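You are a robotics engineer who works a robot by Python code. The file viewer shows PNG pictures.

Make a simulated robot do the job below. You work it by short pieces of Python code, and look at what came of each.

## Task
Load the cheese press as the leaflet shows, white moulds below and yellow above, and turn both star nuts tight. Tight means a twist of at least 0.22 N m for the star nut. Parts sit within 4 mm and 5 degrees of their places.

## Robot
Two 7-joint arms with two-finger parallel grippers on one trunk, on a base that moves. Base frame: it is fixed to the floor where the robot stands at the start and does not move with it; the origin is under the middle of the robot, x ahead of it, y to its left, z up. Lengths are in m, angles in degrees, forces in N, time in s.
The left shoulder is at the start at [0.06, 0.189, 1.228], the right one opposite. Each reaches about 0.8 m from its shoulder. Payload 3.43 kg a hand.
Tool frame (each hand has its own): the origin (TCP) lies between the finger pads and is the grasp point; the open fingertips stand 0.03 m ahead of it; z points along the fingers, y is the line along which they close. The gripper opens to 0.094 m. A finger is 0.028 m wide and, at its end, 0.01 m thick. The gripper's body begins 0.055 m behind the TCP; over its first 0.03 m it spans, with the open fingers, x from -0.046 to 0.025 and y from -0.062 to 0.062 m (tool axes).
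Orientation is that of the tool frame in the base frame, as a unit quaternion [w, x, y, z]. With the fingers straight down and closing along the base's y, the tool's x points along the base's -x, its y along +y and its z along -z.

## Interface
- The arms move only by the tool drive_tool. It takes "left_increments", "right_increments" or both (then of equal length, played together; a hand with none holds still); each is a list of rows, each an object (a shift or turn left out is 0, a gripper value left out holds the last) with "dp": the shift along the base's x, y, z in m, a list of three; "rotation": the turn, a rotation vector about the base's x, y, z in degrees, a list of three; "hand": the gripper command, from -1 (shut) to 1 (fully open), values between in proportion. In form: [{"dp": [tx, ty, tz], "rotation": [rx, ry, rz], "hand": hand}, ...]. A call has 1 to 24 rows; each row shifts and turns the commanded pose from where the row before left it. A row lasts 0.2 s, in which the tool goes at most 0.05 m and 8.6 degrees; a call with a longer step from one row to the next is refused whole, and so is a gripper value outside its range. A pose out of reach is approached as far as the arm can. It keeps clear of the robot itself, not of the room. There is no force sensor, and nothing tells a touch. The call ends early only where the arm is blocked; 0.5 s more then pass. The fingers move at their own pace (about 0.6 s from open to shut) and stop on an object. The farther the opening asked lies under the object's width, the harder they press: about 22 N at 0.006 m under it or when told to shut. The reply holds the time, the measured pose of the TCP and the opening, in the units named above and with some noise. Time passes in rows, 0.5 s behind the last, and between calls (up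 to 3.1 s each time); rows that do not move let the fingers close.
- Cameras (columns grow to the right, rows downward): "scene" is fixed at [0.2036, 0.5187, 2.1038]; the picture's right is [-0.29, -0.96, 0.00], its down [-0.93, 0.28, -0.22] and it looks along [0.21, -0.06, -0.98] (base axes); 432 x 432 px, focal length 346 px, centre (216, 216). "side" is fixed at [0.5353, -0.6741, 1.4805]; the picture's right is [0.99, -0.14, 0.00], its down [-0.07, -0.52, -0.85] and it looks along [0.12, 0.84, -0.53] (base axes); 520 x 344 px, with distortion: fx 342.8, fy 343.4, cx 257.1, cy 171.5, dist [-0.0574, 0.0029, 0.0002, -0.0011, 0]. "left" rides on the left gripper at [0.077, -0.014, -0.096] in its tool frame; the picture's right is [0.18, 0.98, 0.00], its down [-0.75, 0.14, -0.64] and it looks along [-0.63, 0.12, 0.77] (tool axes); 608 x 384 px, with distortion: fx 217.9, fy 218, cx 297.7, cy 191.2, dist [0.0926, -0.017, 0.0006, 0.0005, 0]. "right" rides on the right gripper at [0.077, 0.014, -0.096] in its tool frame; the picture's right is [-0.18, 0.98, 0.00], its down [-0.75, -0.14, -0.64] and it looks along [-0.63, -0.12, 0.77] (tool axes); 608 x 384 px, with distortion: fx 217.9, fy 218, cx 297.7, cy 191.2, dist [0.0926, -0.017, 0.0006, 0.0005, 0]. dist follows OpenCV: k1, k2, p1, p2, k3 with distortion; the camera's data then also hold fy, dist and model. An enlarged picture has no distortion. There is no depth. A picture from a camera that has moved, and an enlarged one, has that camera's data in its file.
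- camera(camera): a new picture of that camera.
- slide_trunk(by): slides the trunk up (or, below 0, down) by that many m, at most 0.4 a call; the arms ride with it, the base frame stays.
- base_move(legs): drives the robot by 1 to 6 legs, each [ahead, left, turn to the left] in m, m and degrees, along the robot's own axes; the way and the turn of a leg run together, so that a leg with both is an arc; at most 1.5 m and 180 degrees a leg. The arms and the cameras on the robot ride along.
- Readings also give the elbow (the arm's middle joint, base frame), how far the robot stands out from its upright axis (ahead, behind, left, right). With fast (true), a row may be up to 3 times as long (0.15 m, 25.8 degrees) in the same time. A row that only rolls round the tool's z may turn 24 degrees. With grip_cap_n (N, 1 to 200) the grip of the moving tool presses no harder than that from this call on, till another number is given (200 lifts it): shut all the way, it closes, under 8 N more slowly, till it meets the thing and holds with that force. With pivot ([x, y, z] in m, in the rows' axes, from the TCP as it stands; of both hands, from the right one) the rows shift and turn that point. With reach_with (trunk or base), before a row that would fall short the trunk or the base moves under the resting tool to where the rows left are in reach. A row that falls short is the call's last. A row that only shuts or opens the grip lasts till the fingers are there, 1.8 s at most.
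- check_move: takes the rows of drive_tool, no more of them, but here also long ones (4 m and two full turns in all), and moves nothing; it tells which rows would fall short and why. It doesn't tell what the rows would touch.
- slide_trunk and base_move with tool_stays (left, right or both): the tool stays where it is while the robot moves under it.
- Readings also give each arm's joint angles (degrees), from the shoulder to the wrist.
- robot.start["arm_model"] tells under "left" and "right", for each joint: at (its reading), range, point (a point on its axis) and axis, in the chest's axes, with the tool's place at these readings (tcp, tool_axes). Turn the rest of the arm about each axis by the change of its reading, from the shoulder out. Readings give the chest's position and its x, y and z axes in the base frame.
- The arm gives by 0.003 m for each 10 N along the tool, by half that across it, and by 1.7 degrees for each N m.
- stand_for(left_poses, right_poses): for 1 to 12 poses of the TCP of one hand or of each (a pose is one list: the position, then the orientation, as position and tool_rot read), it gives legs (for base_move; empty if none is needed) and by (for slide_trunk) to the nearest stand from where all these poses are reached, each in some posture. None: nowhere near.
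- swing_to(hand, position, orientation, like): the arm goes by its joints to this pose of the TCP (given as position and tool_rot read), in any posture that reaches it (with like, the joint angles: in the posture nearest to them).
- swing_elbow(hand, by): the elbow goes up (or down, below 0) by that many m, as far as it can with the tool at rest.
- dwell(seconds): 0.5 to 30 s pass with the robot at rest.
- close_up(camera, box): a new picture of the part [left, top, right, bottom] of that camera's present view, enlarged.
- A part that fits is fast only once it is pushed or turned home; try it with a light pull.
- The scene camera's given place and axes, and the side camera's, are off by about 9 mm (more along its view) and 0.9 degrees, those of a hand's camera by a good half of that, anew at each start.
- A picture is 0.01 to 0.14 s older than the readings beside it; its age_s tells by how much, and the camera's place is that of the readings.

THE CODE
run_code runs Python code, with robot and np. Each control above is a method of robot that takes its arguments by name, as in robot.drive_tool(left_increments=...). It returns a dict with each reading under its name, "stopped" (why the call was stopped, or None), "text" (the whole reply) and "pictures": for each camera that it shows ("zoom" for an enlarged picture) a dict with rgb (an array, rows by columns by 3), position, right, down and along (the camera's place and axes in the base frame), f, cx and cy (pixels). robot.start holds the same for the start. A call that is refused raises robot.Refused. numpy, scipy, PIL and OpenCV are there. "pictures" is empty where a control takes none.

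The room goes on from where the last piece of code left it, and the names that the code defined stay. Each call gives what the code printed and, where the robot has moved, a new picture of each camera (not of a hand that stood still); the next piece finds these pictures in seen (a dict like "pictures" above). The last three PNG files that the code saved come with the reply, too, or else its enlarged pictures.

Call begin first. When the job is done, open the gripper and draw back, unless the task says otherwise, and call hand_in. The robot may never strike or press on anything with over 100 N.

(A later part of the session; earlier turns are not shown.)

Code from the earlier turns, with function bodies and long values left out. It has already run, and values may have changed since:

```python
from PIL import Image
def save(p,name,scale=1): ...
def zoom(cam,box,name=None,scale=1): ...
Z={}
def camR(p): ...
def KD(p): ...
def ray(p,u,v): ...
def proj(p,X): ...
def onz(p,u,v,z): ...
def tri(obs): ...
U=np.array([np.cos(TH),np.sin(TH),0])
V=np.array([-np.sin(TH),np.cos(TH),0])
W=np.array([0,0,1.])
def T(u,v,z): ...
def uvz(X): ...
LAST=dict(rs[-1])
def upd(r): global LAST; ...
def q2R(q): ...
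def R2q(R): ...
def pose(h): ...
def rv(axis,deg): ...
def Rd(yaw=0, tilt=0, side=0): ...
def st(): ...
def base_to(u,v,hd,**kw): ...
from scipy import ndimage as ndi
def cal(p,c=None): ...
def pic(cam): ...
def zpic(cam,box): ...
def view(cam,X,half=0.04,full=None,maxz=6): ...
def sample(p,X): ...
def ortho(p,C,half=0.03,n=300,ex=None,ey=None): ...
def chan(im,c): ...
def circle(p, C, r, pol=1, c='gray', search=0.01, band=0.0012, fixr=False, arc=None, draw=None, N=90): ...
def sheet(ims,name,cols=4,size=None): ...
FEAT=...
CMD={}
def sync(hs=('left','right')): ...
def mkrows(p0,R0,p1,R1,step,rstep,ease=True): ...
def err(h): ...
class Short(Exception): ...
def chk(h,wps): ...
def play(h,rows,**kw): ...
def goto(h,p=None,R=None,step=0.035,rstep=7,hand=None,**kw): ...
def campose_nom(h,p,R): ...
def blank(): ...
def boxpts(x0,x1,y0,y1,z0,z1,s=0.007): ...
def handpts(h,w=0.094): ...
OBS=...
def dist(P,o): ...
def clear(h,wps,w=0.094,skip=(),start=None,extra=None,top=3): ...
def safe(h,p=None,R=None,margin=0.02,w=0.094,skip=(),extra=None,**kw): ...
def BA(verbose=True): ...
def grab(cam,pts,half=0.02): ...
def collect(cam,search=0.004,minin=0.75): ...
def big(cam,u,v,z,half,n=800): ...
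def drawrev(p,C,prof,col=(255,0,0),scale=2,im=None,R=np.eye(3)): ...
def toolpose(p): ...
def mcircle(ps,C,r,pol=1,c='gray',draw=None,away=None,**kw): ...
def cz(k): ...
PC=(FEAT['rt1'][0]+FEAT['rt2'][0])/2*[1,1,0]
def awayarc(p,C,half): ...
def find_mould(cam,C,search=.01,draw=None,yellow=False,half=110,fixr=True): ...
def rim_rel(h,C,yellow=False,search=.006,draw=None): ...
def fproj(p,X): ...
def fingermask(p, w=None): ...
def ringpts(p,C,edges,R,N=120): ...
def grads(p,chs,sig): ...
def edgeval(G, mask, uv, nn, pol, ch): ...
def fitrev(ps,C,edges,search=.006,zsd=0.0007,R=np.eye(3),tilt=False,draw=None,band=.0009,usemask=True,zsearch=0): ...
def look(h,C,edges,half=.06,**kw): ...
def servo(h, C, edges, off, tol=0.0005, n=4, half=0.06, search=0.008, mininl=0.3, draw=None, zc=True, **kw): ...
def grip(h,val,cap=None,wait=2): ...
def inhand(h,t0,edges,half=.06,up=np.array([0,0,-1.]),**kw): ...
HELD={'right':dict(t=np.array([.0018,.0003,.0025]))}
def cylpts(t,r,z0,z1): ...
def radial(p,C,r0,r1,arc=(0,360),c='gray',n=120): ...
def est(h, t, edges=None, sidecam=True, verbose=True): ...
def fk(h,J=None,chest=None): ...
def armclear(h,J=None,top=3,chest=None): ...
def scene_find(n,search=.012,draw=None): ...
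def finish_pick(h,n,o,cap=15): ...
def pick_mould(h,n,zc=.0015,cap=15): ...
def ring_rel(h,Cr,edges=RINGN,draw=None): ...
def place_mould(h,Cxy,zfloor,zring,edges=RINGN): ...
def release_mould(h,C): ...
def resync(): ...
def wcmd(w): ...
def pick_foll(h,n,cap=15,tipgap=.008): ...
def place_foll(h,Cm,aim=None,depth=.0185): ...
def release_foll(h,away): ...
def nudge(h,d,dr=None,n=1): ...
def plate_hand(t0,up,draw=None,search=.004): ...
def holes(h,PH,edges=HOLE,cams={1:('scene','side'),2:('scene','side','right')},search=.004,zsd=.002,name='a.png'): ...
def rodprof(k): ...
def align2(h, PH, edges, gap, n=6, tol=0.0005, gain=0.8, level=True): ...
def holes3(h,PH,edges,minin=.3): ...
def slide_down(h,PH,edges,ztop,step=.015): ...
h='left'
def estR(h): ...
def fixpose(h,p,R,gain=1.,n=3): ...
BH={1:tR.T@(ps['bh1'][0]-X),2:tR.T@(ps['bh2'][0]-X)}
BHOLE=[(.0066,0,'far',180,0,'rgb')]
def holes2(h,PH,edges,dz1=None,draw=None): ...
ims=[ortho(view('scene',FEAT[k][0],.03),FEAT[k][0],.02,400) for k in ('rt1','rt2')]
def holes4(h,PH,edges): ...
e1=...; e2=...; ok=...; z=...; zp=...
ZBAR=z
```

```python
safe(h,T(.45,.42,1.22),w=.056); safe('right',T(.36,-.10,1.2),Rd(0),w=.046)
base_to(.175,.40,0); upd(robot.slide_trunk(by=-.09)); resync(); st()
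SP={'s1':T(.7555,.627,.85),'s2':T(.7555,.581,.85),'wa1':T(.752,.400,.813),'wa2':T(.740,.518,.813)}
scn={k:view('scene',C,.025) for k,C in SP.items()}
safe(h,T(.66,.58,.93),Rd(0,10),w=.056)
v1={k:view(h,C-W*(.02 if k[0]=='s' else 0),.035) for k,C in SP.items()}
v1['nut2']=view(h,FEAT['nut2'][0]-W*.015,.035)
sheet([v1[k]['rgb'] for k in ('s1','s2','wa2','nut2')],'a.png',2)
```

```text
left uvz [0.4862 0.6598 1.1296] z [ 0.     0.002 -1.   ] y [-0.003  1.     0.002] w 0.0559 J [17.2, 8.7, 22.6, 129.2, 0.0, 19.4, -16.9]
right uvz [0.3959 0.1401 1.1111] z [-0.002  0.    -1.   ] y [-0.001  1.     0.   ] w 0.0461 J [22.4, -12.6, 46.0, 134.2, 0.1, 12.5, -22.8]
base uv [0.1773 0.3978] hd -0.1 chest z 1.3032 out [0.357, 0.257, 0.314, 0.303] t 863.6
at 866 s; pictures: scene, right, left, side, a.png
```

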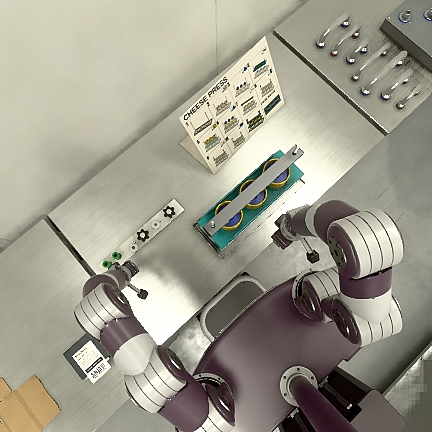

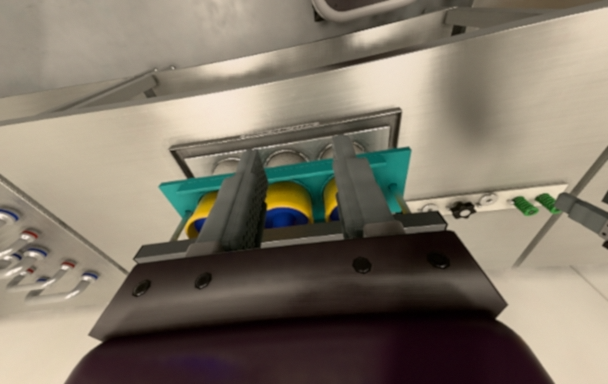

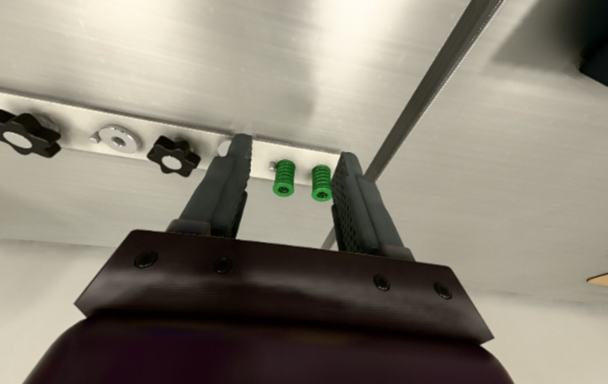

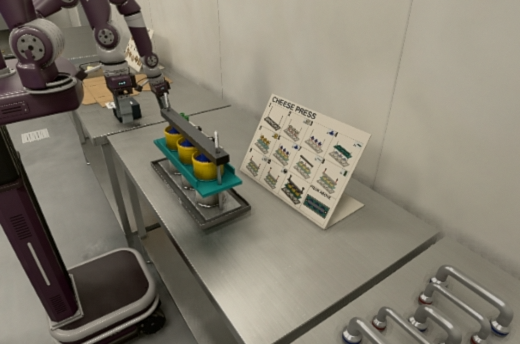

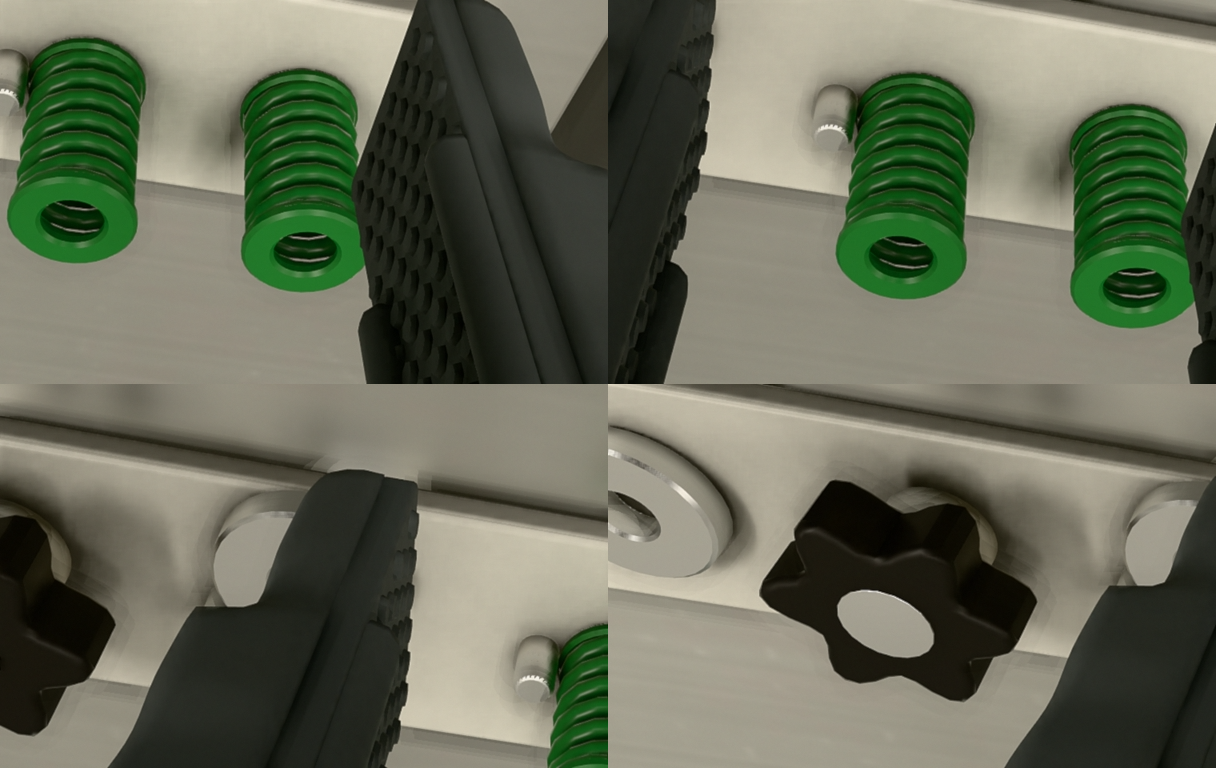

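```python
safe(h,T(.70,.47,.95),Rd(0,0),w=.094,hand=1)
v2={k:view(h,C-W*(.0 if k[0]=='s' else 0),.035) for k,C in SP.items()}
v2['nut2']=view(h,FEAT['nut2'][0]-W*.015,.035)
dr=[]
for k in ('s1','s2'):
    X,e,rr=mcircle([scn[k],v1[k]],SP[k],.0122,1,'green',dr,away=90,search=.005); print(k,uvz(X),e,rr); SP[k]=X
    o=circle(v1[k],X,.0066,-1,'green',search=.002,draw=dr,band=.001); print('  hole',uvz(o[0]),o[1:])
for k in ('wa1','wa2'):
    ps=[scn[k],v2[k]]+([v1[k]] if k=='wa1' else [])
    X,e,rr=mcircle(ps,SP[k],.0160,0,'gray',dr,search=.004,band=.0007); print(k,uvz(X),e,rr); SP[k]=X
sheet(dr,'a.png',6,size=220)
sheet([v2[k]['rgb'] for k in ('wa1','wa2','nut2')]+[v1['wa1']['rgb']],'b.png',2)
```

```text
s1 [0.7538 0.6255 0.8486] [0.3, 0.3] [(0.01217, 0.97), (0.01201, 0.91)]
  hole [0.7544 0.626  0.8486] (np.float64(0.006864453141464822), 9.874470165666472e-05, np.float64(0.6666666666666666))
s2 [0.755  0.5802 0.8483] [0.4, 0.4] [(0.01224, 0.94), (0.01223, 1.0)]
  hole [0.7559 0.5807 0.8483] (np.float64(0.006887046637156523), 9.893580139455093e-05, np.float64(0.6111111111111112))
wa1 [0.7522 0.3991 0.8165] [0.5, 0.8, 0.4] [(0.01612, 0.93), (0.01607, 0.6), (0.01618, 0.88)]
wa2 [0.7413 0.5172 0.8151] [0.8, 0.8] [(0.01616, 0.98), (0.0162, 0.83)]
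at 868 s; pictures: scene, left, side, a.png, b.png
```

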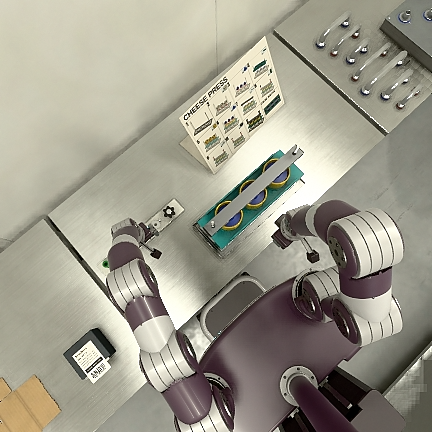

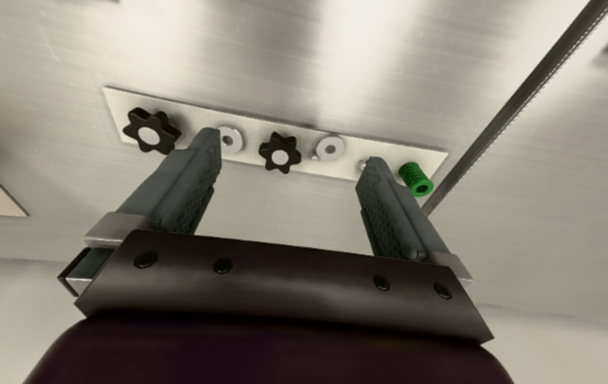

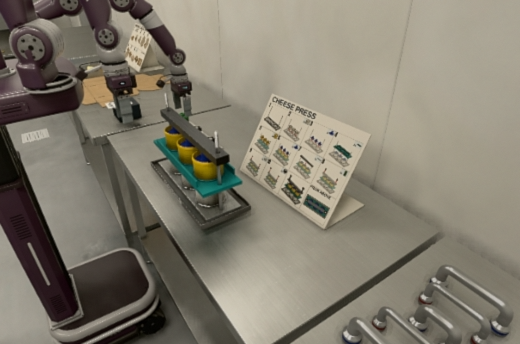

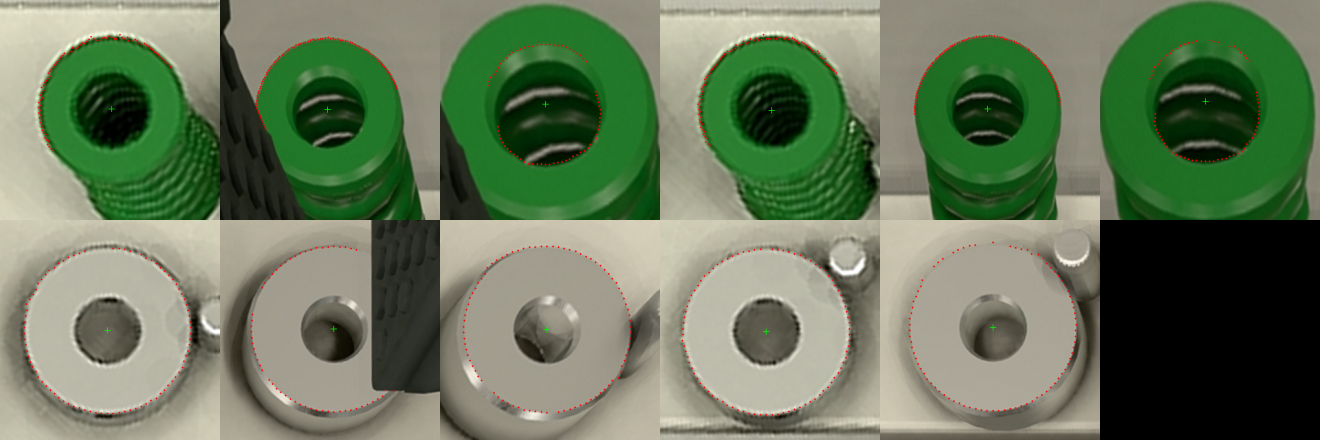

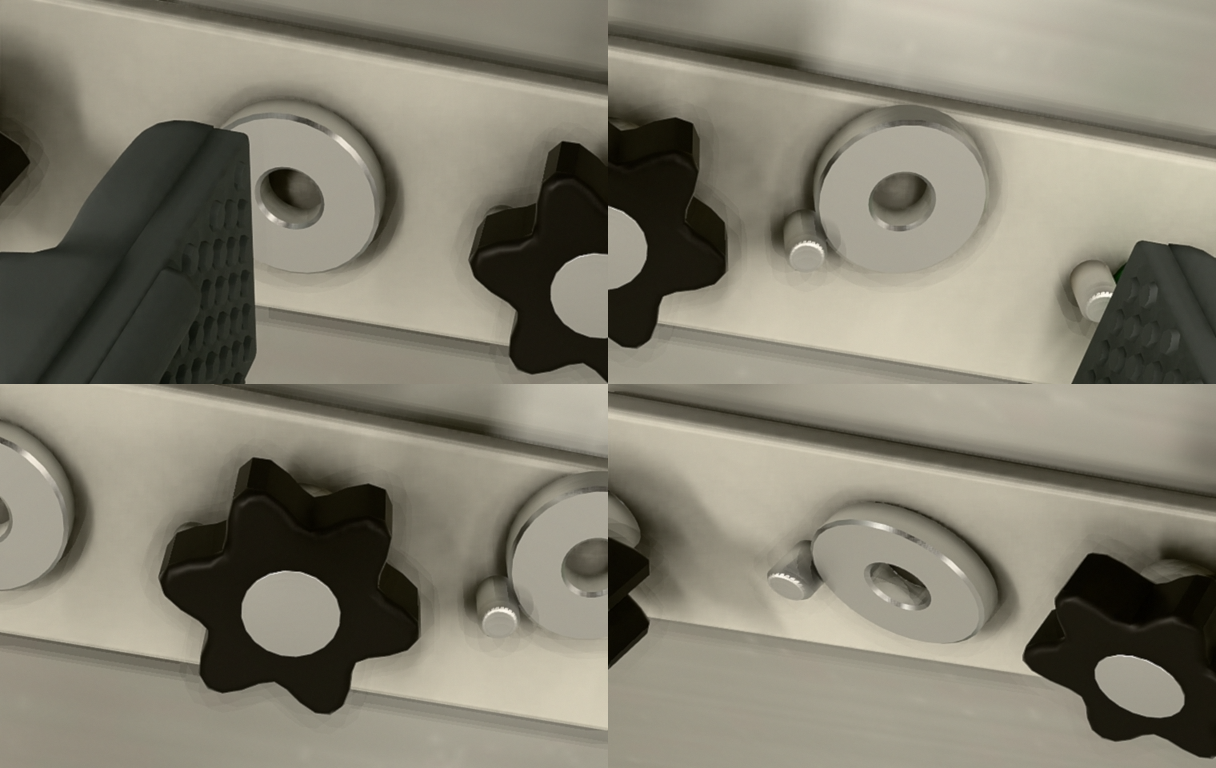

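```python
SPR=[(.0122,0,'far',100,1,'green'),(.0070,.0005,'far',180,0,'rgb'),(.0122,-.0405,'near',70,1,'green')]
OBS.pop('springs'); OBS.pop('rack'); OBS['strip']=('box',(.722,.28,.8),(.783,.66,.807))
for k in ('s1','s2'): OBS[k]=('cyl',SP[k]*[1,1,0],.0125,.8,.849)
for k in ('wa1','wa2'): OBS[k]=('cyl',SP[k]*[1,1,0],.017,.8,.816)
for k in ('nut1','nut2'): OBS[k]=('cyl',FEAT[k][0]*[1,1,0],.025,.8,.841)
PEG={i:T(.7535,.6255-.0617*i,0) for i in range(1,6)}
for i in PEG: OBS['peg%d'%i]=('cyl',PEG[i],.004,.8,.821)
n='s2'
safe(h,SP[n]+W*.10,Rd(-90),w=.044,hand=wcmd(.044)); safe(h,SP[n]+W*.05,w=.044,margin=.012,step=.02); st()
upd(robot.dwell(seconds=1.5))
dr=[]; o=look(h,SP[n],SPR,half=.03,draw=dr,zsd=.001); print(uvz(o['C']),o['inl'],o['t']); sheet(dr,'a.png',size=1100)
```

```text
left uvz [0.7553 0.5817 0.8981] z [-0.004 -0.    -1.   ] y [ 1.    -0.    -0.004] w 0.0443 J [0.0, 83.5, 6.0, 50.3, 0.0, 40.3, -89.7]
right uvz [0.3969 0.1406 1.1103] z [-0.002  0.    -1.   ] y [-0.001  1.     0.   ] w 0.0461 J [22.5, -12.7, 46.0, 134.3, 0.2, 12.4, -23.0]
base uv [0.1773 0.3978] hd -0.1 chest z 1.3043 out [0.627, 0.257, 0.293, 0.303] t 872.9
[0.7551 0.5785 0.8471] 0.9396551724137931 [-0.0014  0.0003  0.0522]
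at 874 s; pictures: scene, left, side, a.png
```

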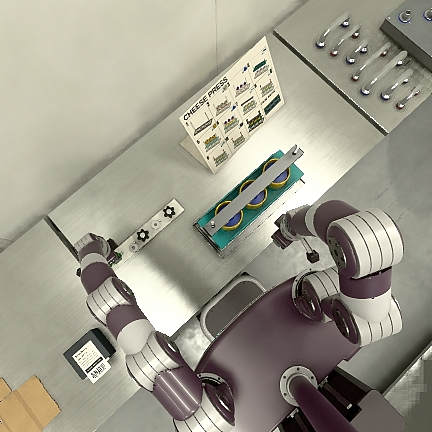

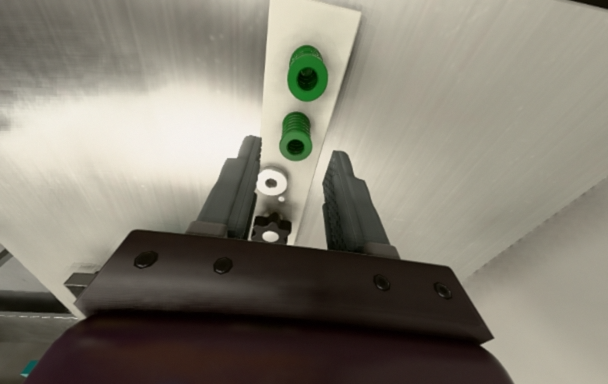

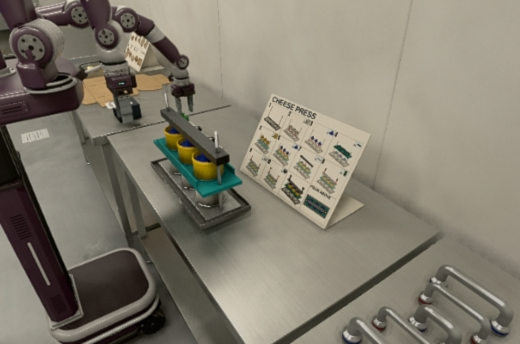

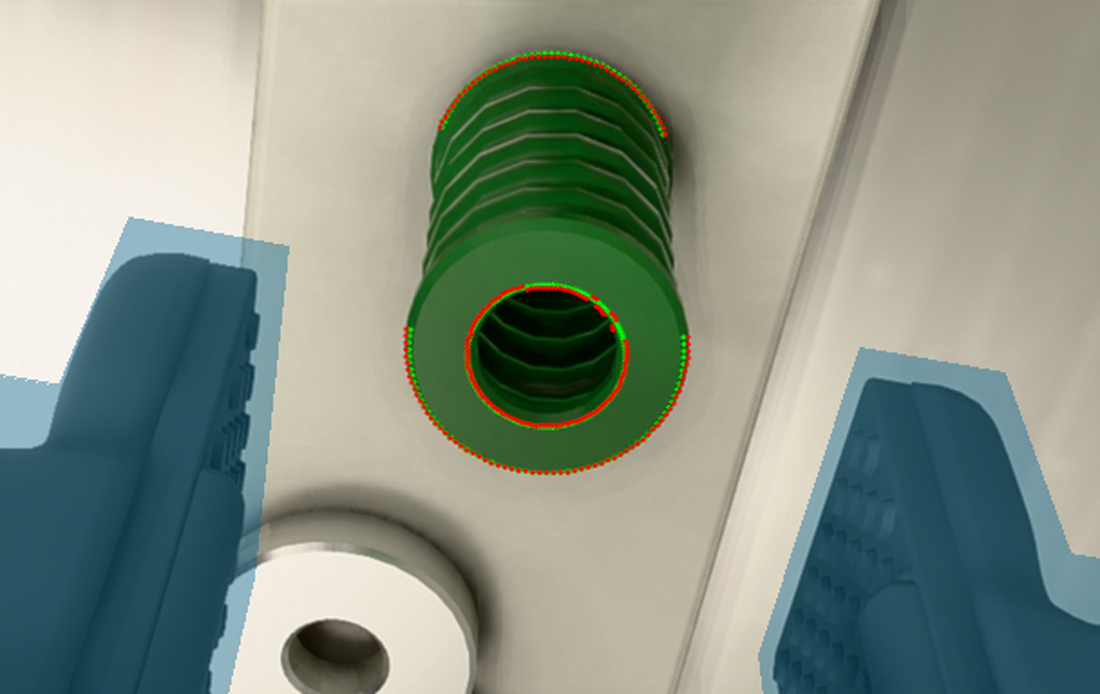

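```python
SPR=[(.0123,0,'far',100,1,'green'),(.0069,.0005,'far',180,0,'rgb'),(.0121,-.0395,'near',70,1,'green')]
FY={'left':-.0008,'right':.0004}
def pick_small(h,n,C,edges,above,cap,half=.03,w=.044,r=.0125,depth=.042,hover=.035,zsd=.0003):
    # above: TCP height over the feature centre at the grip
    dr=[]; R=CMD[h][1]; off=W*above-R[:,1]*FY[h]
    o=servo(h,C,edges,off+W*hover,zsd=zsd,draw=dr,search=.006,tol=.0007,half=half)
    nudge(h,(o['C']+off-o['tp'])+W*.004,n=4)
    o=look(h,C,edges,half=half,search=.003,zsd=zsd); d=o['C']+off-o['tp']; print('near grasp',(uvz(d)*1000).round(2),round(o['inl'],2))
    if np.linalg.norm(d[:2])>.003: raise Short('off')
    nudge(h,d*[.6,.6,1],n=2)
    o=look(h,C,edges,half=half,search=.003,zsd=zsd,draw=dr); d=o['C']+off-o['tp']; print('at grasp',(uvz(d)*1000).round(2),round(o['inl'],2),err(h)[0].round(1))
    if abs(d[2])>.001:
        nudge(h,d*[.5,.5,.7]); o=look(h,C,edges,half=half,search=.003,zsd=zsd); d=o['C']+off-o['tp']; print('at grasp',(uvz(d)*1000).round(2),round(o['inl'],2))
    t0=o['t']; up=o['tR'].T@W
    print('width',grip(h,-1,cap,wait=4))
    goto(h,CMD[h][0]+W*.025,step=.008)
    o=inhand(h,t0,edges,half=half,search=.003,zsd=zsd,draw=dr,up=up); print('in hand',t0,o['t'],round(o['inl'],2),LAST[h+'_gripper_width'])
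    HELD[h]=dict(t=o['t'],up=up,ex=cylpts(o['t'],r,o['t'][2],o['t'][2]+depth)); OBS.pop(n,None); sheet(dr,'a.png',size=450)
SP['s1'][2]=SP['s2'][2]=.848
pick_small(h,n,SP[n],SPR,.010,8)
kw=dict(extra=HELD[h]['ex'],w=.025)
safe(h,T(.70,.52,1.05),margin=.01,**kw)
upd(robot.slide_trunk(by=.08)); resync()
safe('right',T(.36,.02,1.22),Rd(0),w=.046)
safe(h,T(.62,.42,1.19),Rd(-19),**kw)
base_to(.165,.28,0,tool_stays='left'); resync()
safe(h,FEAT['rt1'][0]+W*(.04+.05),Rd(-19),**kw); st()
save(view(h,FEAT['rt1'][0]-W*.02,.045),'b.png',1.7); save(view('side',FEAT['rt1'][0]+W*.03,.05),'c.png',2)
```

```text
servo [ 0.77 -0.6  -6.08] inl 0.91 at [0.755  0.5792 0.8482]
  servo [ 0.5  -0.14  0.74] inl 0.95 at [0.7561 0.5788 0.8469]
near grasp [ 0.54  0.57 -4.16] 0.92
at grasp [-0.3  -0.06  0.  ] 0.93 [-0.7  1.7 -0.6]
width 0.0247
in hand [-0.0001 -0.0011  0.01  ] [ 0.0002 -0.0006  0.0098] 0.67 0.0247
left uvz [0.5686 0.2667 1.1785] z [-0.     0.004 -1.   ] y [0.325 0.946 0.004] w 0.0247 J [-30.5, 32.1, 16.8, 99.4, -0.4, 31.7, 12.3]
right uvz [ 0.3459 -0.0939  1.2213] z [-0.002  0.    -1.   ] y [-0.001  1.     0.   ] w 0.0461 J [56.5, -8.7, 37.8, 127.5, -0.1, 23.4, -56.7]
base uv [0.1599 0.28  ] hd -0.2 chest z 1.3818 out [0.459, 0.255, 0.277, 0.43] t 895.5
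at 895 s; pictures: scene, right, left, side, a.png, b.png, c.png
```

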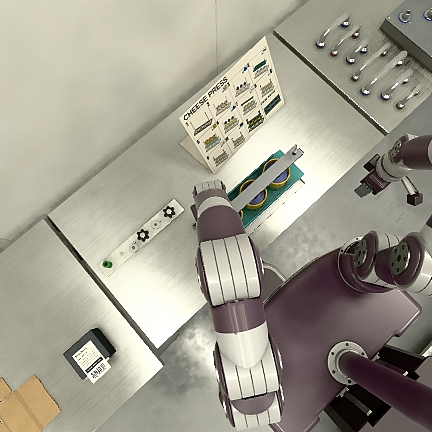

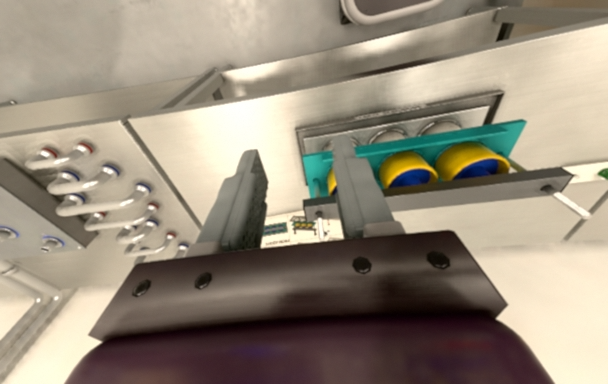

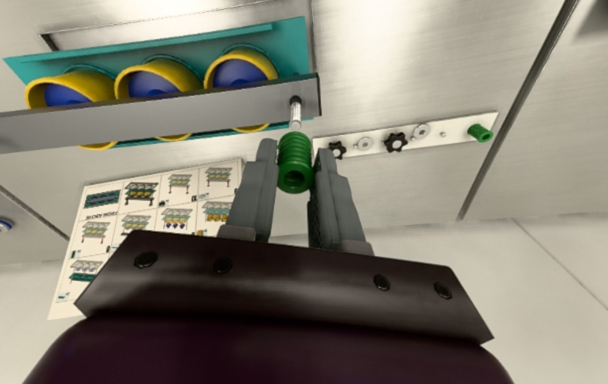

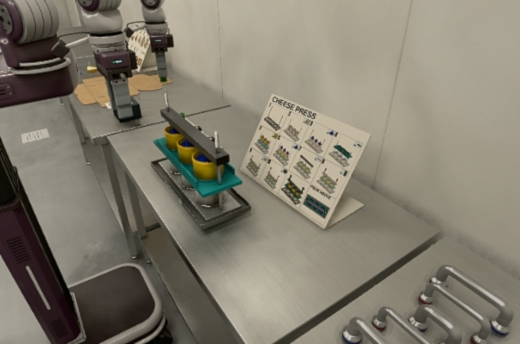

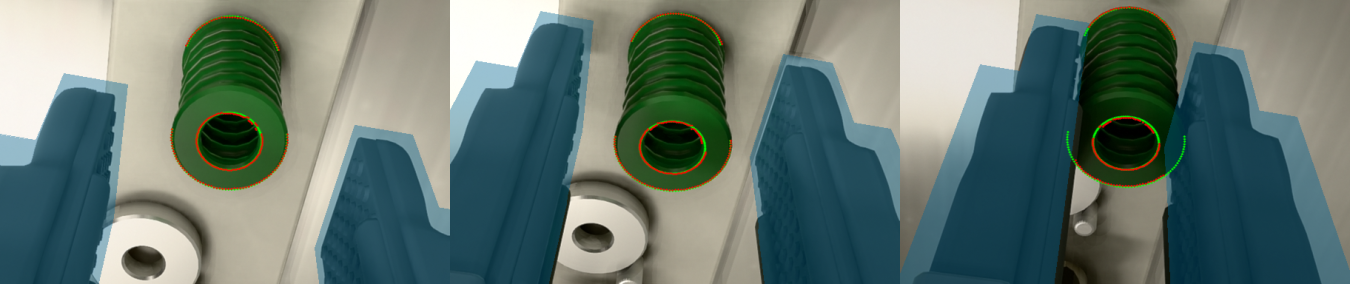

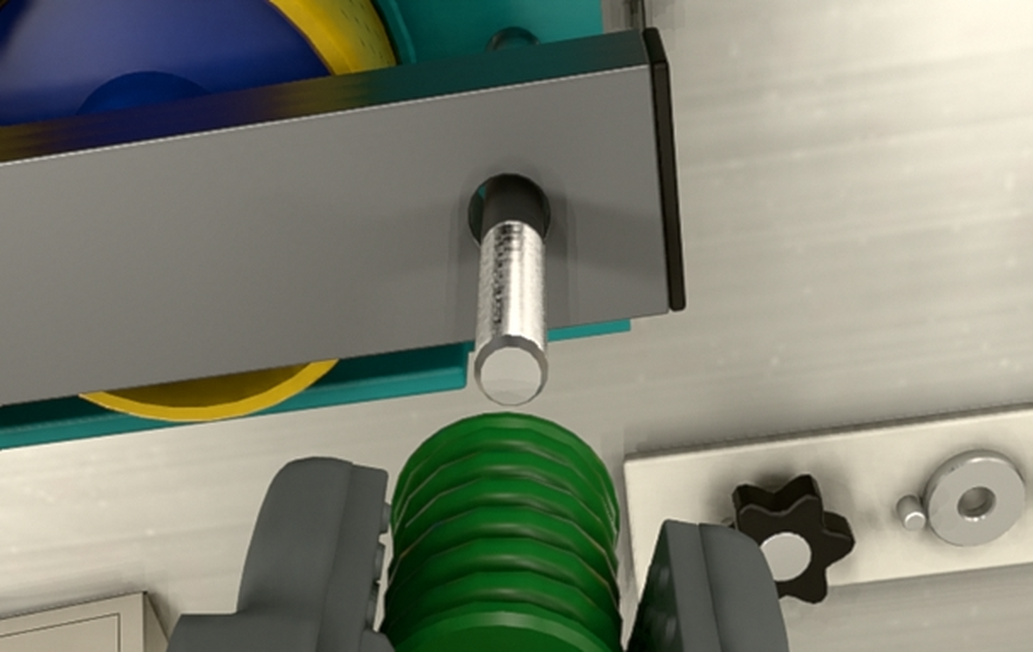

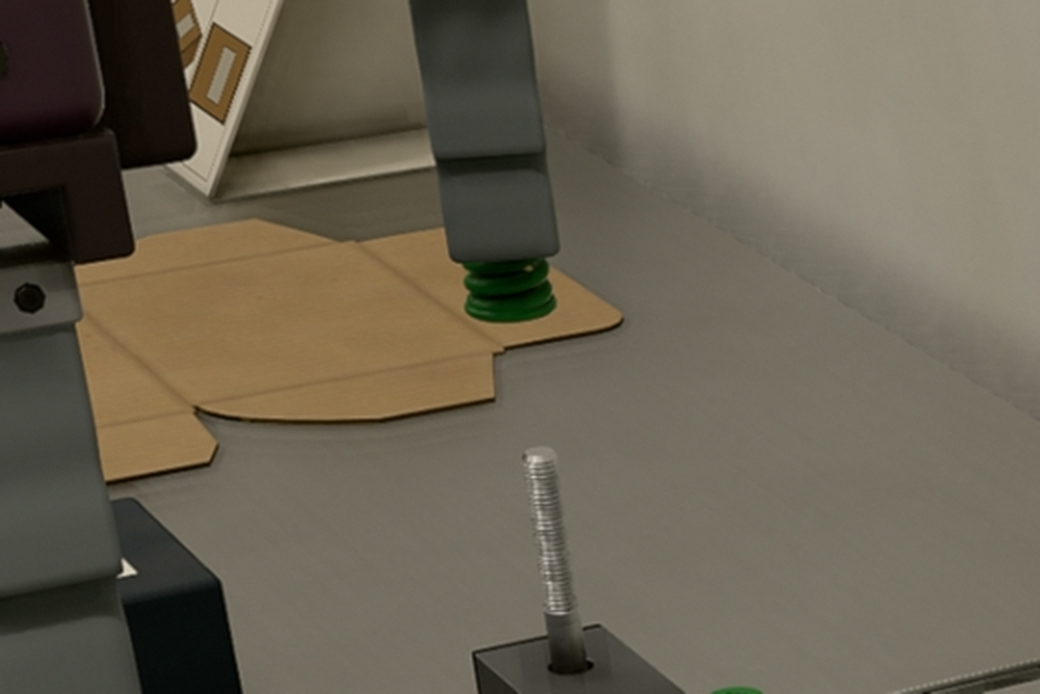

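```python
ZBK={1:1.0256,2:1.0247}; ROD={k:FEAT['rt%d'%k][0].copy() for k in (1,2)}
def edge1d(p,P0,e_scan,e_along,scan,along,c='gray',pol=0,res=.00005,prof=False):
    s=np.arange(scan[0],scan[1],res); a=np.linspace(along[0],along[1],40)
    im=sample(p,np.array(P0)+s[None,:,None]*e_scan+a[:,None,None]*e_along)
    g=im.astype(np.float32) if c=='rgb' else chan(im,c)[...,None]
    d=np.gradient(ndi.gaussian_filter1d(g,.00015/res,axis=1),axis=1)
    v=np.sqrt((d**2).mean(-1)) if pol==0 else d.mean(-1)*pol
    v=np.median(v,0) if not prof else v.mean(0); k=v.argmax()
    return s[k],float(v[k])
def barcorner(p,k):
    C=ROD[k]*[1,1,0]+W*ZBK[k]; sg=1 if k==1 else -1
    du,q1=edge1d(p,C,U,V*sg,(-.0235,-.0155),(-.015,.02),'gray',1)
    dv,q2=edge1d(p,C,V*sg,U,(.0195,.0262),(-.017,-.004),'gray',-1)
    return np.array([du,dv*sg]),(q1,q2)
def sideaxes(k):
    f=pic('side'); los=(ROD[k]-f['position'])*[1,1,0]; los/=np.linalg.norm(los); return np.cross(los,W),los
SAX={k:sideaxes(k) for k in (1,2)}
def sidesil(p,k,z0,z1,r,c='rgb',s=.003):
    e=SAX[k][0]; C=ROD[k]*[1,1,0]
    a,qa=edge1d(p,C,e,W,(-r-s,-r+s),(z0,z1),c,prof=True); b,qb=edge1d(p,C,e,W,(r-s,r+s),(z0,z1),c,prof=True)
    return (a+b)/2,(b-a)/2,round(min(qa,qb),2)
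def vert(p,k,z,half=.03,n=600): return ortho(p,ROD[k]*[1,1,0]+W*z,half,n,ex=SAX[k][0],ey=-W)
k=1
p=view(h,ROD[k]-W*.035,.04); tp,tR=toolpose(p)
o=circle(p,ROD[k],.004,0,'gray',search=.003,band=.0006); bc,q=barcorner(p,k); dr_=uvz(o[0]-ROD[k])[:2]; print('rod in picture',dr_*1000,o[1:],'corner',bc*1000,q)
BC0={k:bc-dr_}; print('corner rel rod',BC0[k]*1000)
ps=view('side',ROD[k]+W*.02,.03)
print('rod sil',sidesil(ps,k,1.030,1.040,.005,s=.002),sidesil(ps,k,1.05,1.085,.005,s=.002),'spring',sidesil(ps,k,1.1285,1.131,.0122,'green'))
oo=inhand(h,HELD[h]['t'],SPR,half=.03,search=.002,zsd=.0003,up=HELD[h]['up'],tilt=True); print(oo['t'],oo['up'])
bot=tp+tR@(HELD[h]['t']+[0,0,.04]); d=bot-o[0]; print('own view: bottom-rod along side axis',d@SAX[k][0],'along los',d@SAX[k][1],d[2])
sheet([ortho(p,ROD[k]*[1,1,0]+W*ZBK[k],.035,600),vert(ps,k,1.10,.045)],'a.png')
```

```text
rod in picture [-0.199  -0.6056] (np.float64(0.003984648322496118), 9.904990474470478e-05, np.float64(1.0)) corner [-20.2   23.55] (10.32109260559082, 7.124626159667969)
corner rel rod [-20.001   24.1556]
rod sil (np.float64(-0.00047500000000000276), np.float64(0.004975000000000007), 0.93) (np.float64(-1.0408340855860843e-17), np.float64(0.0034000000000000115), 1.01) spring (np.float64(-0.002150000000000006), np.float64(0.011800000000000003), 0.64)
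[-0.0005 -0.0005  0.0105] [-0.0162 -0.002  -0.9999]
own view: bottom-rod along side axis -0.00123933978188446 along los -0.0007334141054503393 0.04015586763470069
at 895 s; pictures: a.png
```

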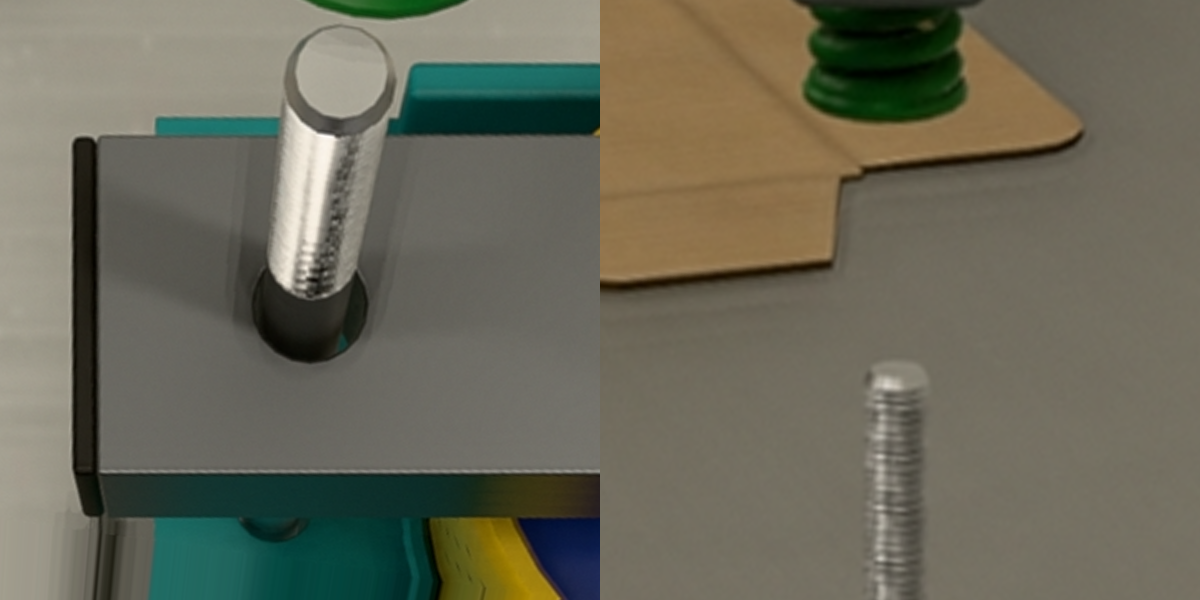

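```python
RBIAS={1:-.00047}
def partrel(h,k,tbot,r,c,zr=(.0005,.0028),useside=True,verbose=True):
    p=view(h,ROD[k]*[1,1,0]+W*(ZBK[k]+.01),.04); tp,tR=toolpose(p); bc,q=barcorner(p,k); sh=bc-BC0[k]
    rod=ROD[k]+U*sh[0]+V*sh[1]; bot=tp+tR@tbot; d=rod-bot; e,los=SAX[k]
    tcpz=(pose(h)[0]+pose(h)[1]@tbot)[2]; zb=(2*bot[2]+tcpz)/3; d[2]=ROD[k][2]-zb
    s=''; dx=d@e
    if useside:
        ps=view('side',ROD[k]*[1,1,0]+W*zb,.03); m,rr,qs=sidesil(ps,k,zb+zr[0],zb+zr[1],r,c); dxs=RBIAS[k]-m; s='side %.2f r %.2f q %.2f'%(dxs*1000,rr*1000,qs)
        if abs(rr-r)<.0007 and abs(dxs-dx)<.002: dx=.7*dxs+.3*dx
        else: s+=' (unused)'
    if verbose: print('  own x %.2f y %.2f'%(d@e*1000,d@los*1000),s,'gap %.1f'%(-d[2]*1000),'q',np.round(q,1),'err',err(h)[0].round(1))
    if min(q)<1.5 or np.abs(sh).max()>.003: raise Short('corner fit %s %s'%(q,sh))
    return e*dx+los*(d@los)+W*d[2]
def wiggle(h,d):
    play(h,[dict(dp=(d/2+W*.002).tolist()),dict(dp=(d/2).tolist()),dict(dp=(-W*.002).tolist()),dict(dp=[0,0,0])])
def align1(h,k,tbot,r,c,gap,tol=.0004,n=7,**kw):
    for i in range(n):
        d=partrel(h,k,tbot,r,c,**kw)
        if np.linalg.norm(d[:2])<tol and abs(d[2]+gap)<.0012: break
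        if i<n-1:
            dz=d[2]+gap
            if abs(dz)>.006: nudge(h,d*[1,1,0]+W*dz,n=3)
            else: wiggle(h,d*[.65,.65,0]+W*dz*.7)
    return d
tbot=HELD[h]['t']+[0,0,.04]
d=align1(h,k,tbot,.0121,'green',.003)
assert np.linalg.norm(d[:2])<.0009
for dz in (.003,.003,.004):
    nudge(h,-W*dz,n=2); d=partrel(h,k,tbot,.0121,'green')
    if np.linalg.norm(d[:2])>.0018: break
oo=inhand(h,HELD[h]['t'],SPR,half=.03,search=.002,zsd=.001,up=HELD[h]['up']); print(oo['t'],HELD[h]['t'])
Image.fromarray(vert(view('side',ROD[k],.03),k,1.085,.03)).save('a.png')
```

```text
own x 1.26 y 0.69 side 1.78 r 12.05 q 0.76 gap 40.1 q [10.9  7.6] err [-0.5  0.3 -0.2]
  own x -1.55 y -0.19 side -1.19 r 11.78 q 0.65 gap 2.0 q [9.8 6.5] err [ 0.8 -0.5 -0.5]
  own x 0.29 y -0.43 side 0.38 r 11.75 q 0.63 gap 2.9 q [10.3  6.7] err [ 0.2  0.7 -0.3]
  own x 0.19 y 0.97 side 0.08 r 12.05 q 0.84 gap 3.6 q [9.7 6.3] err [-0.1 -0.4 -0.1]
  own x 0.20 y -0.39 side 0.36 r 11.78 q 0.70 gap 3.1 q [10.2  6.7] err [-0.6  0.3 -0.1]
  own x -0.66 y 0.57 side -0.54 r 12.03 q 0.84 gap 3.4 q [10.1  6.6] err [ 0.3 -0.  -0.4]
  own x 0.22 y -0.31 side 0.46 r 11.83 q 0.63 gap 2.3 q [9.3 6.1] err [-0.5 -0.4 -0.4]
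  own x -0.15 y -0.88 side 0.23 r 11.80 q 0.56 gap -0.7 q [10.2  6.7] err [-0.8  1.1 -0.6]
  own x 0.34 y -0.95 side 0.53 r 11.50 q 0.48 gap -3.2 q [9.9 6.4] err [-1.2  0.8  0.7]
  own x -0.09 y -1.45 side 0.16 r 10.18 q 0.32 (unused) gap -8.9 q [10.3  6.7] err [ 0.   1.4 -0.7]
[ 0.0005 -0.0007  0.0093] [ 0.0002 -0.0006  0.0098]
at 904 s; pictures: scene, left, side, a.png
```

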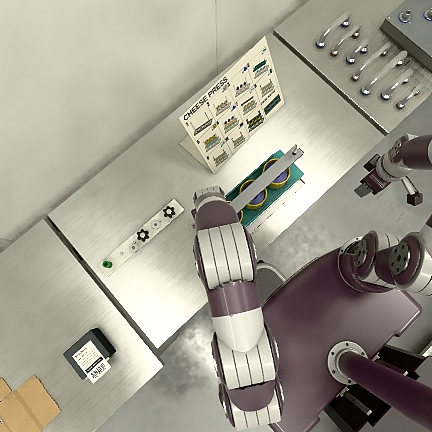

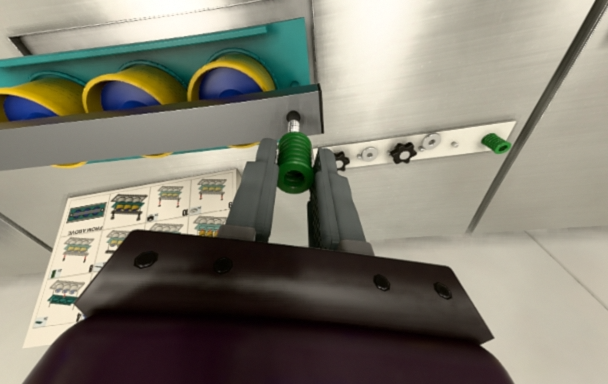

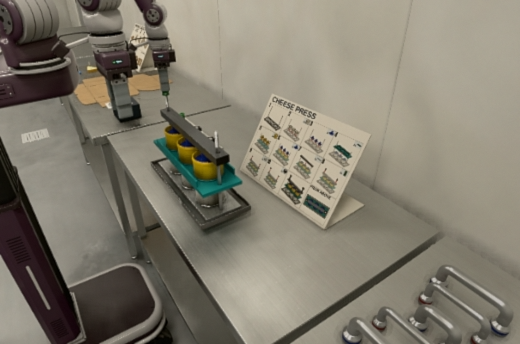

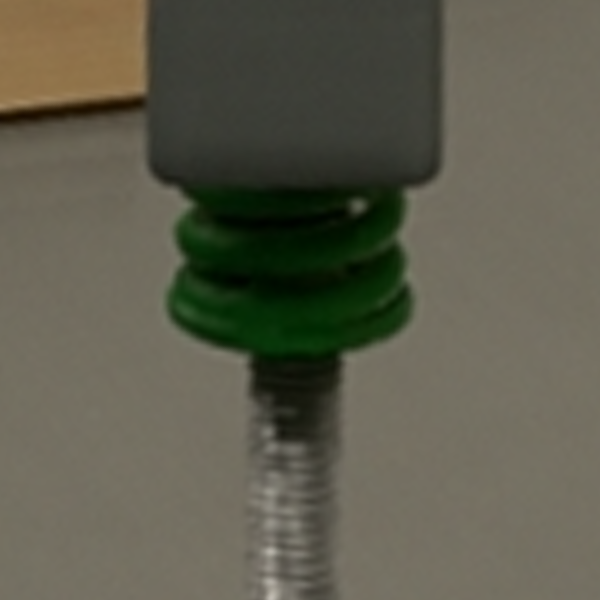

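```python
def slide_part(h,k,tbot,r,c,zseat,d,step=.01):
    for i in range(12):
        left=(ROD[k][2]-d[2])-zseat
        if left<.0012: break
        nudge(h,d*[.5,.5,0]-W*(min(step,left-.0025) if left>.004 else left+.0003),n=3); d=partrel(h,k,tbot,r,c,useside=False)
        if err(h)[0][2]>4: print('resisting'); break
    return d
d=slide_part(h,k,tbot,.0121,'green',ZBK[k],d)
oo=inhand(h,HELD[h]['t'],SPR,half=.03,search=.002,zsd=.001,up=HELD[h]['up']); print(oo['t'],HELD[h]['t'])
assert abs(ROD[k][2]-d[2]-ZBK[k])<.002
print(grip(h,wcmd(.044))); goto(h,CMD[h][0]+W*.06,step=.015)
Image.fromarray(vert(view('side',ROD[k]-W*.03,.04),k,1.06,.04)).save('a.png')
```

```text
own x 0.12 y -0.20  gap -17.0 q [11.  7.] err [ 0.5  0.7 -0.9]
  own x -0.03 y -0.98  gap -27.6 q [10.3  6.3] err [ 0.4  2.  -0.8]
  own x -0.10 y 0.41  gap -37.5 q [9.8 5.9] err [ 0.4 -0.3 -0.8]
  own x -0.25 y 0.11  gap -47.2 q [10.2  6. ] err [-1.   1.3 -0.7]
  own x 0.74 y 0.25  gap -56.4 q [9.7 5.4] err [-1.5  0.5  0.9]
  own x 0.19 y 0.15  gap -60.4 q [9.9 5.2] err [-0.7  0.3 -0.3]
  own x -0.60 y 0.53  gap -63.0 q [9.2 4.8] err [-0.4  1.1  1.2]
[ 0.0006 -0.0007  0.0095] [ 0.0002 -0.0006  0.0098]
0.0436
at 913 s; pictures: scene, left, side, a.png
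```

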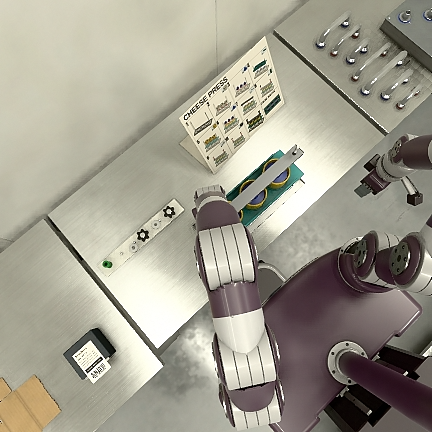

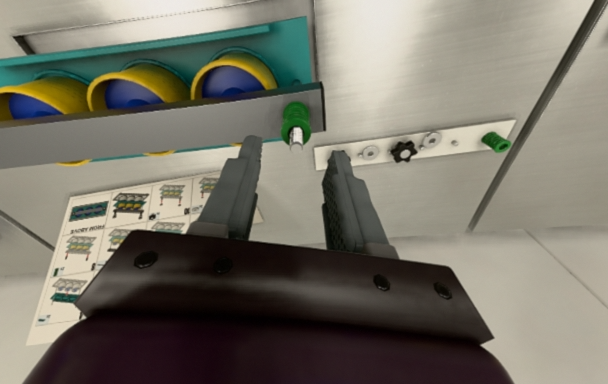

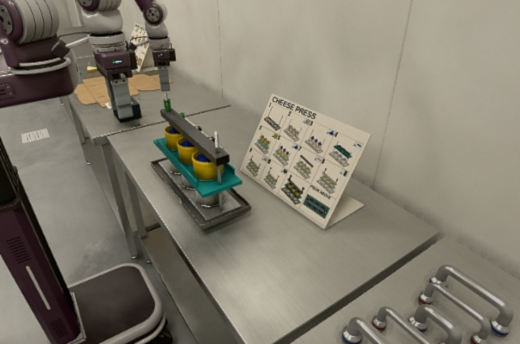

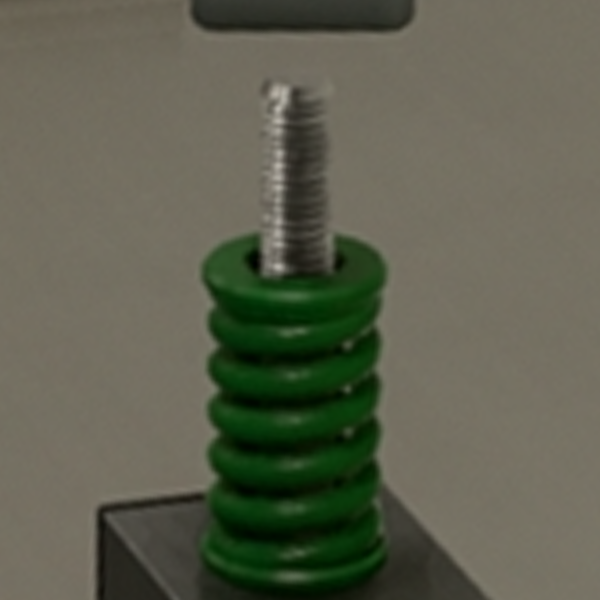

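```python
OBS['sp1']=('cyl',ROD[1]*[1,1,0],.0125,1.025,1.066)
safe(h,CMD[h][0]*[1,1,0]+W*1.18,w=.044,margin=.005); safe(h,T(.60,.45,1.18),Rd(-45),w=.044)
base_to(.175,.42,0); upd(robot.slide_trunk(by=-.08)); resync()
n='s1'
safe(h,SP[n]+W*.10,Rd(-90),w=.044); safe(h,SP[n]+W*.05,w=.044,margin=.012,step=.02)
upd(robot.dwell(seconds=1.5))
pick_small(h,n,SP[n],SPR,.010,8)
kw=dict(extra=HELD[h]['ex'],w=.025)
safe(h,T(.68,.56,1.08),margin=.01,**kw)
upd(robot.slide_trunk(by=.08)); resync()
safe(h,T(.56,.46,1.20),Rd(-27),**kw)
safe('right',T(.33,.10,1.25),Rd(0),w=.046)
base_to(.15,-.03,0); resync()
k=2
safe(h,ROD[k]+W*.09,Rd(-27),**kw); st()
p=view(h,ROD[k]-W*.035,.04); tp,tR=toolpose(p)
o=circle(p,ROD[k],.004,0,'gray',search=.003,band=.0006); bc,q=barcorner(p,k); dr_=uvz(o[0]-ROD[k])[:2]; print('rod in picture',dr_*1000,o[1:],'corner',bc*1000,q)
BC0[k]=bc-dr_; print('corner rel rod',BC0[k]*1000)
ps=view('side',ROD[k]+W*.0,.04)
print('rod sil',sidesil(ps,k,1.030,1.040,.005,s=.001),sidesil(ps,k,1.05,1.085,.005,s=.001))
sheet([ortho(p,ROD[k]*[1,1,0]+W*ZBK[k],.035,600),vert(ps,k,1.09,.05)],'b.png')
```

```text
servo [ 1.8   0.58 -4.02] inl 0.93 at [0.754  0.623  0.8479]
  servo [-1.33  0.09 -0.59] inl 0.93 at [0.7544 0.6248 0.8474]
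  servo [ 0.17 -0.09 -0.04] inl 0.95 at [0.753  0.625  0.8462]
near grasp [ 0.97  0.51 -4.24] 0.93
at grasp [-0.91 -0.18 -0.11] 0.95 [ 1.2 -0.1 -1.6]
width 0.0245
in hand [-0.0002 -0.0017  0.0101] [-0.0009 -0.0005  0.0097] 0.73 0.0245
left uvz [ 0.567  -0.0893  1.1795] z [-0.002  0.001 -1.   ] y [ 0.452  0.892 -0.   ] w 0.0245 J [-34.4, 36.2, 19.3, 86.8, 0.1, 37.8, 7.3]
right uvz [ 0.2992 -0.3539  1.2512] z [ 0.002  0.002 -1.   ] y [-0.001  1.     0.002] w 0.0461 J [56.0, -18.8, 30.5, 143.2, 0.2, 25.0, -56.2]
base uv [ 0.1461 -0.0329] hd -0.1 chest z 1.3882 out [0.477, 0.256, 0.279, 0.378] t 946.2
rod in picture [-1.2429 -1.349 ] (np.float64(0.003919249512657273), 2.7399979491801188e-05, np.float64(1.0)) corner [-20.05 -25.45] (11.131927490234375, 0.024229049682617188)
corner rel rod [-18.8071 -24.101 ]
rod sil (np.float64(4.9999999999993626e-05), np.float64(0.00495), 0.66) (np.float64(2.4999999999993777e-05), np.float64(0.004575000000000003), 1.27)
at 946 s; pictures: scene, right, left, side, a.png, b.png
```

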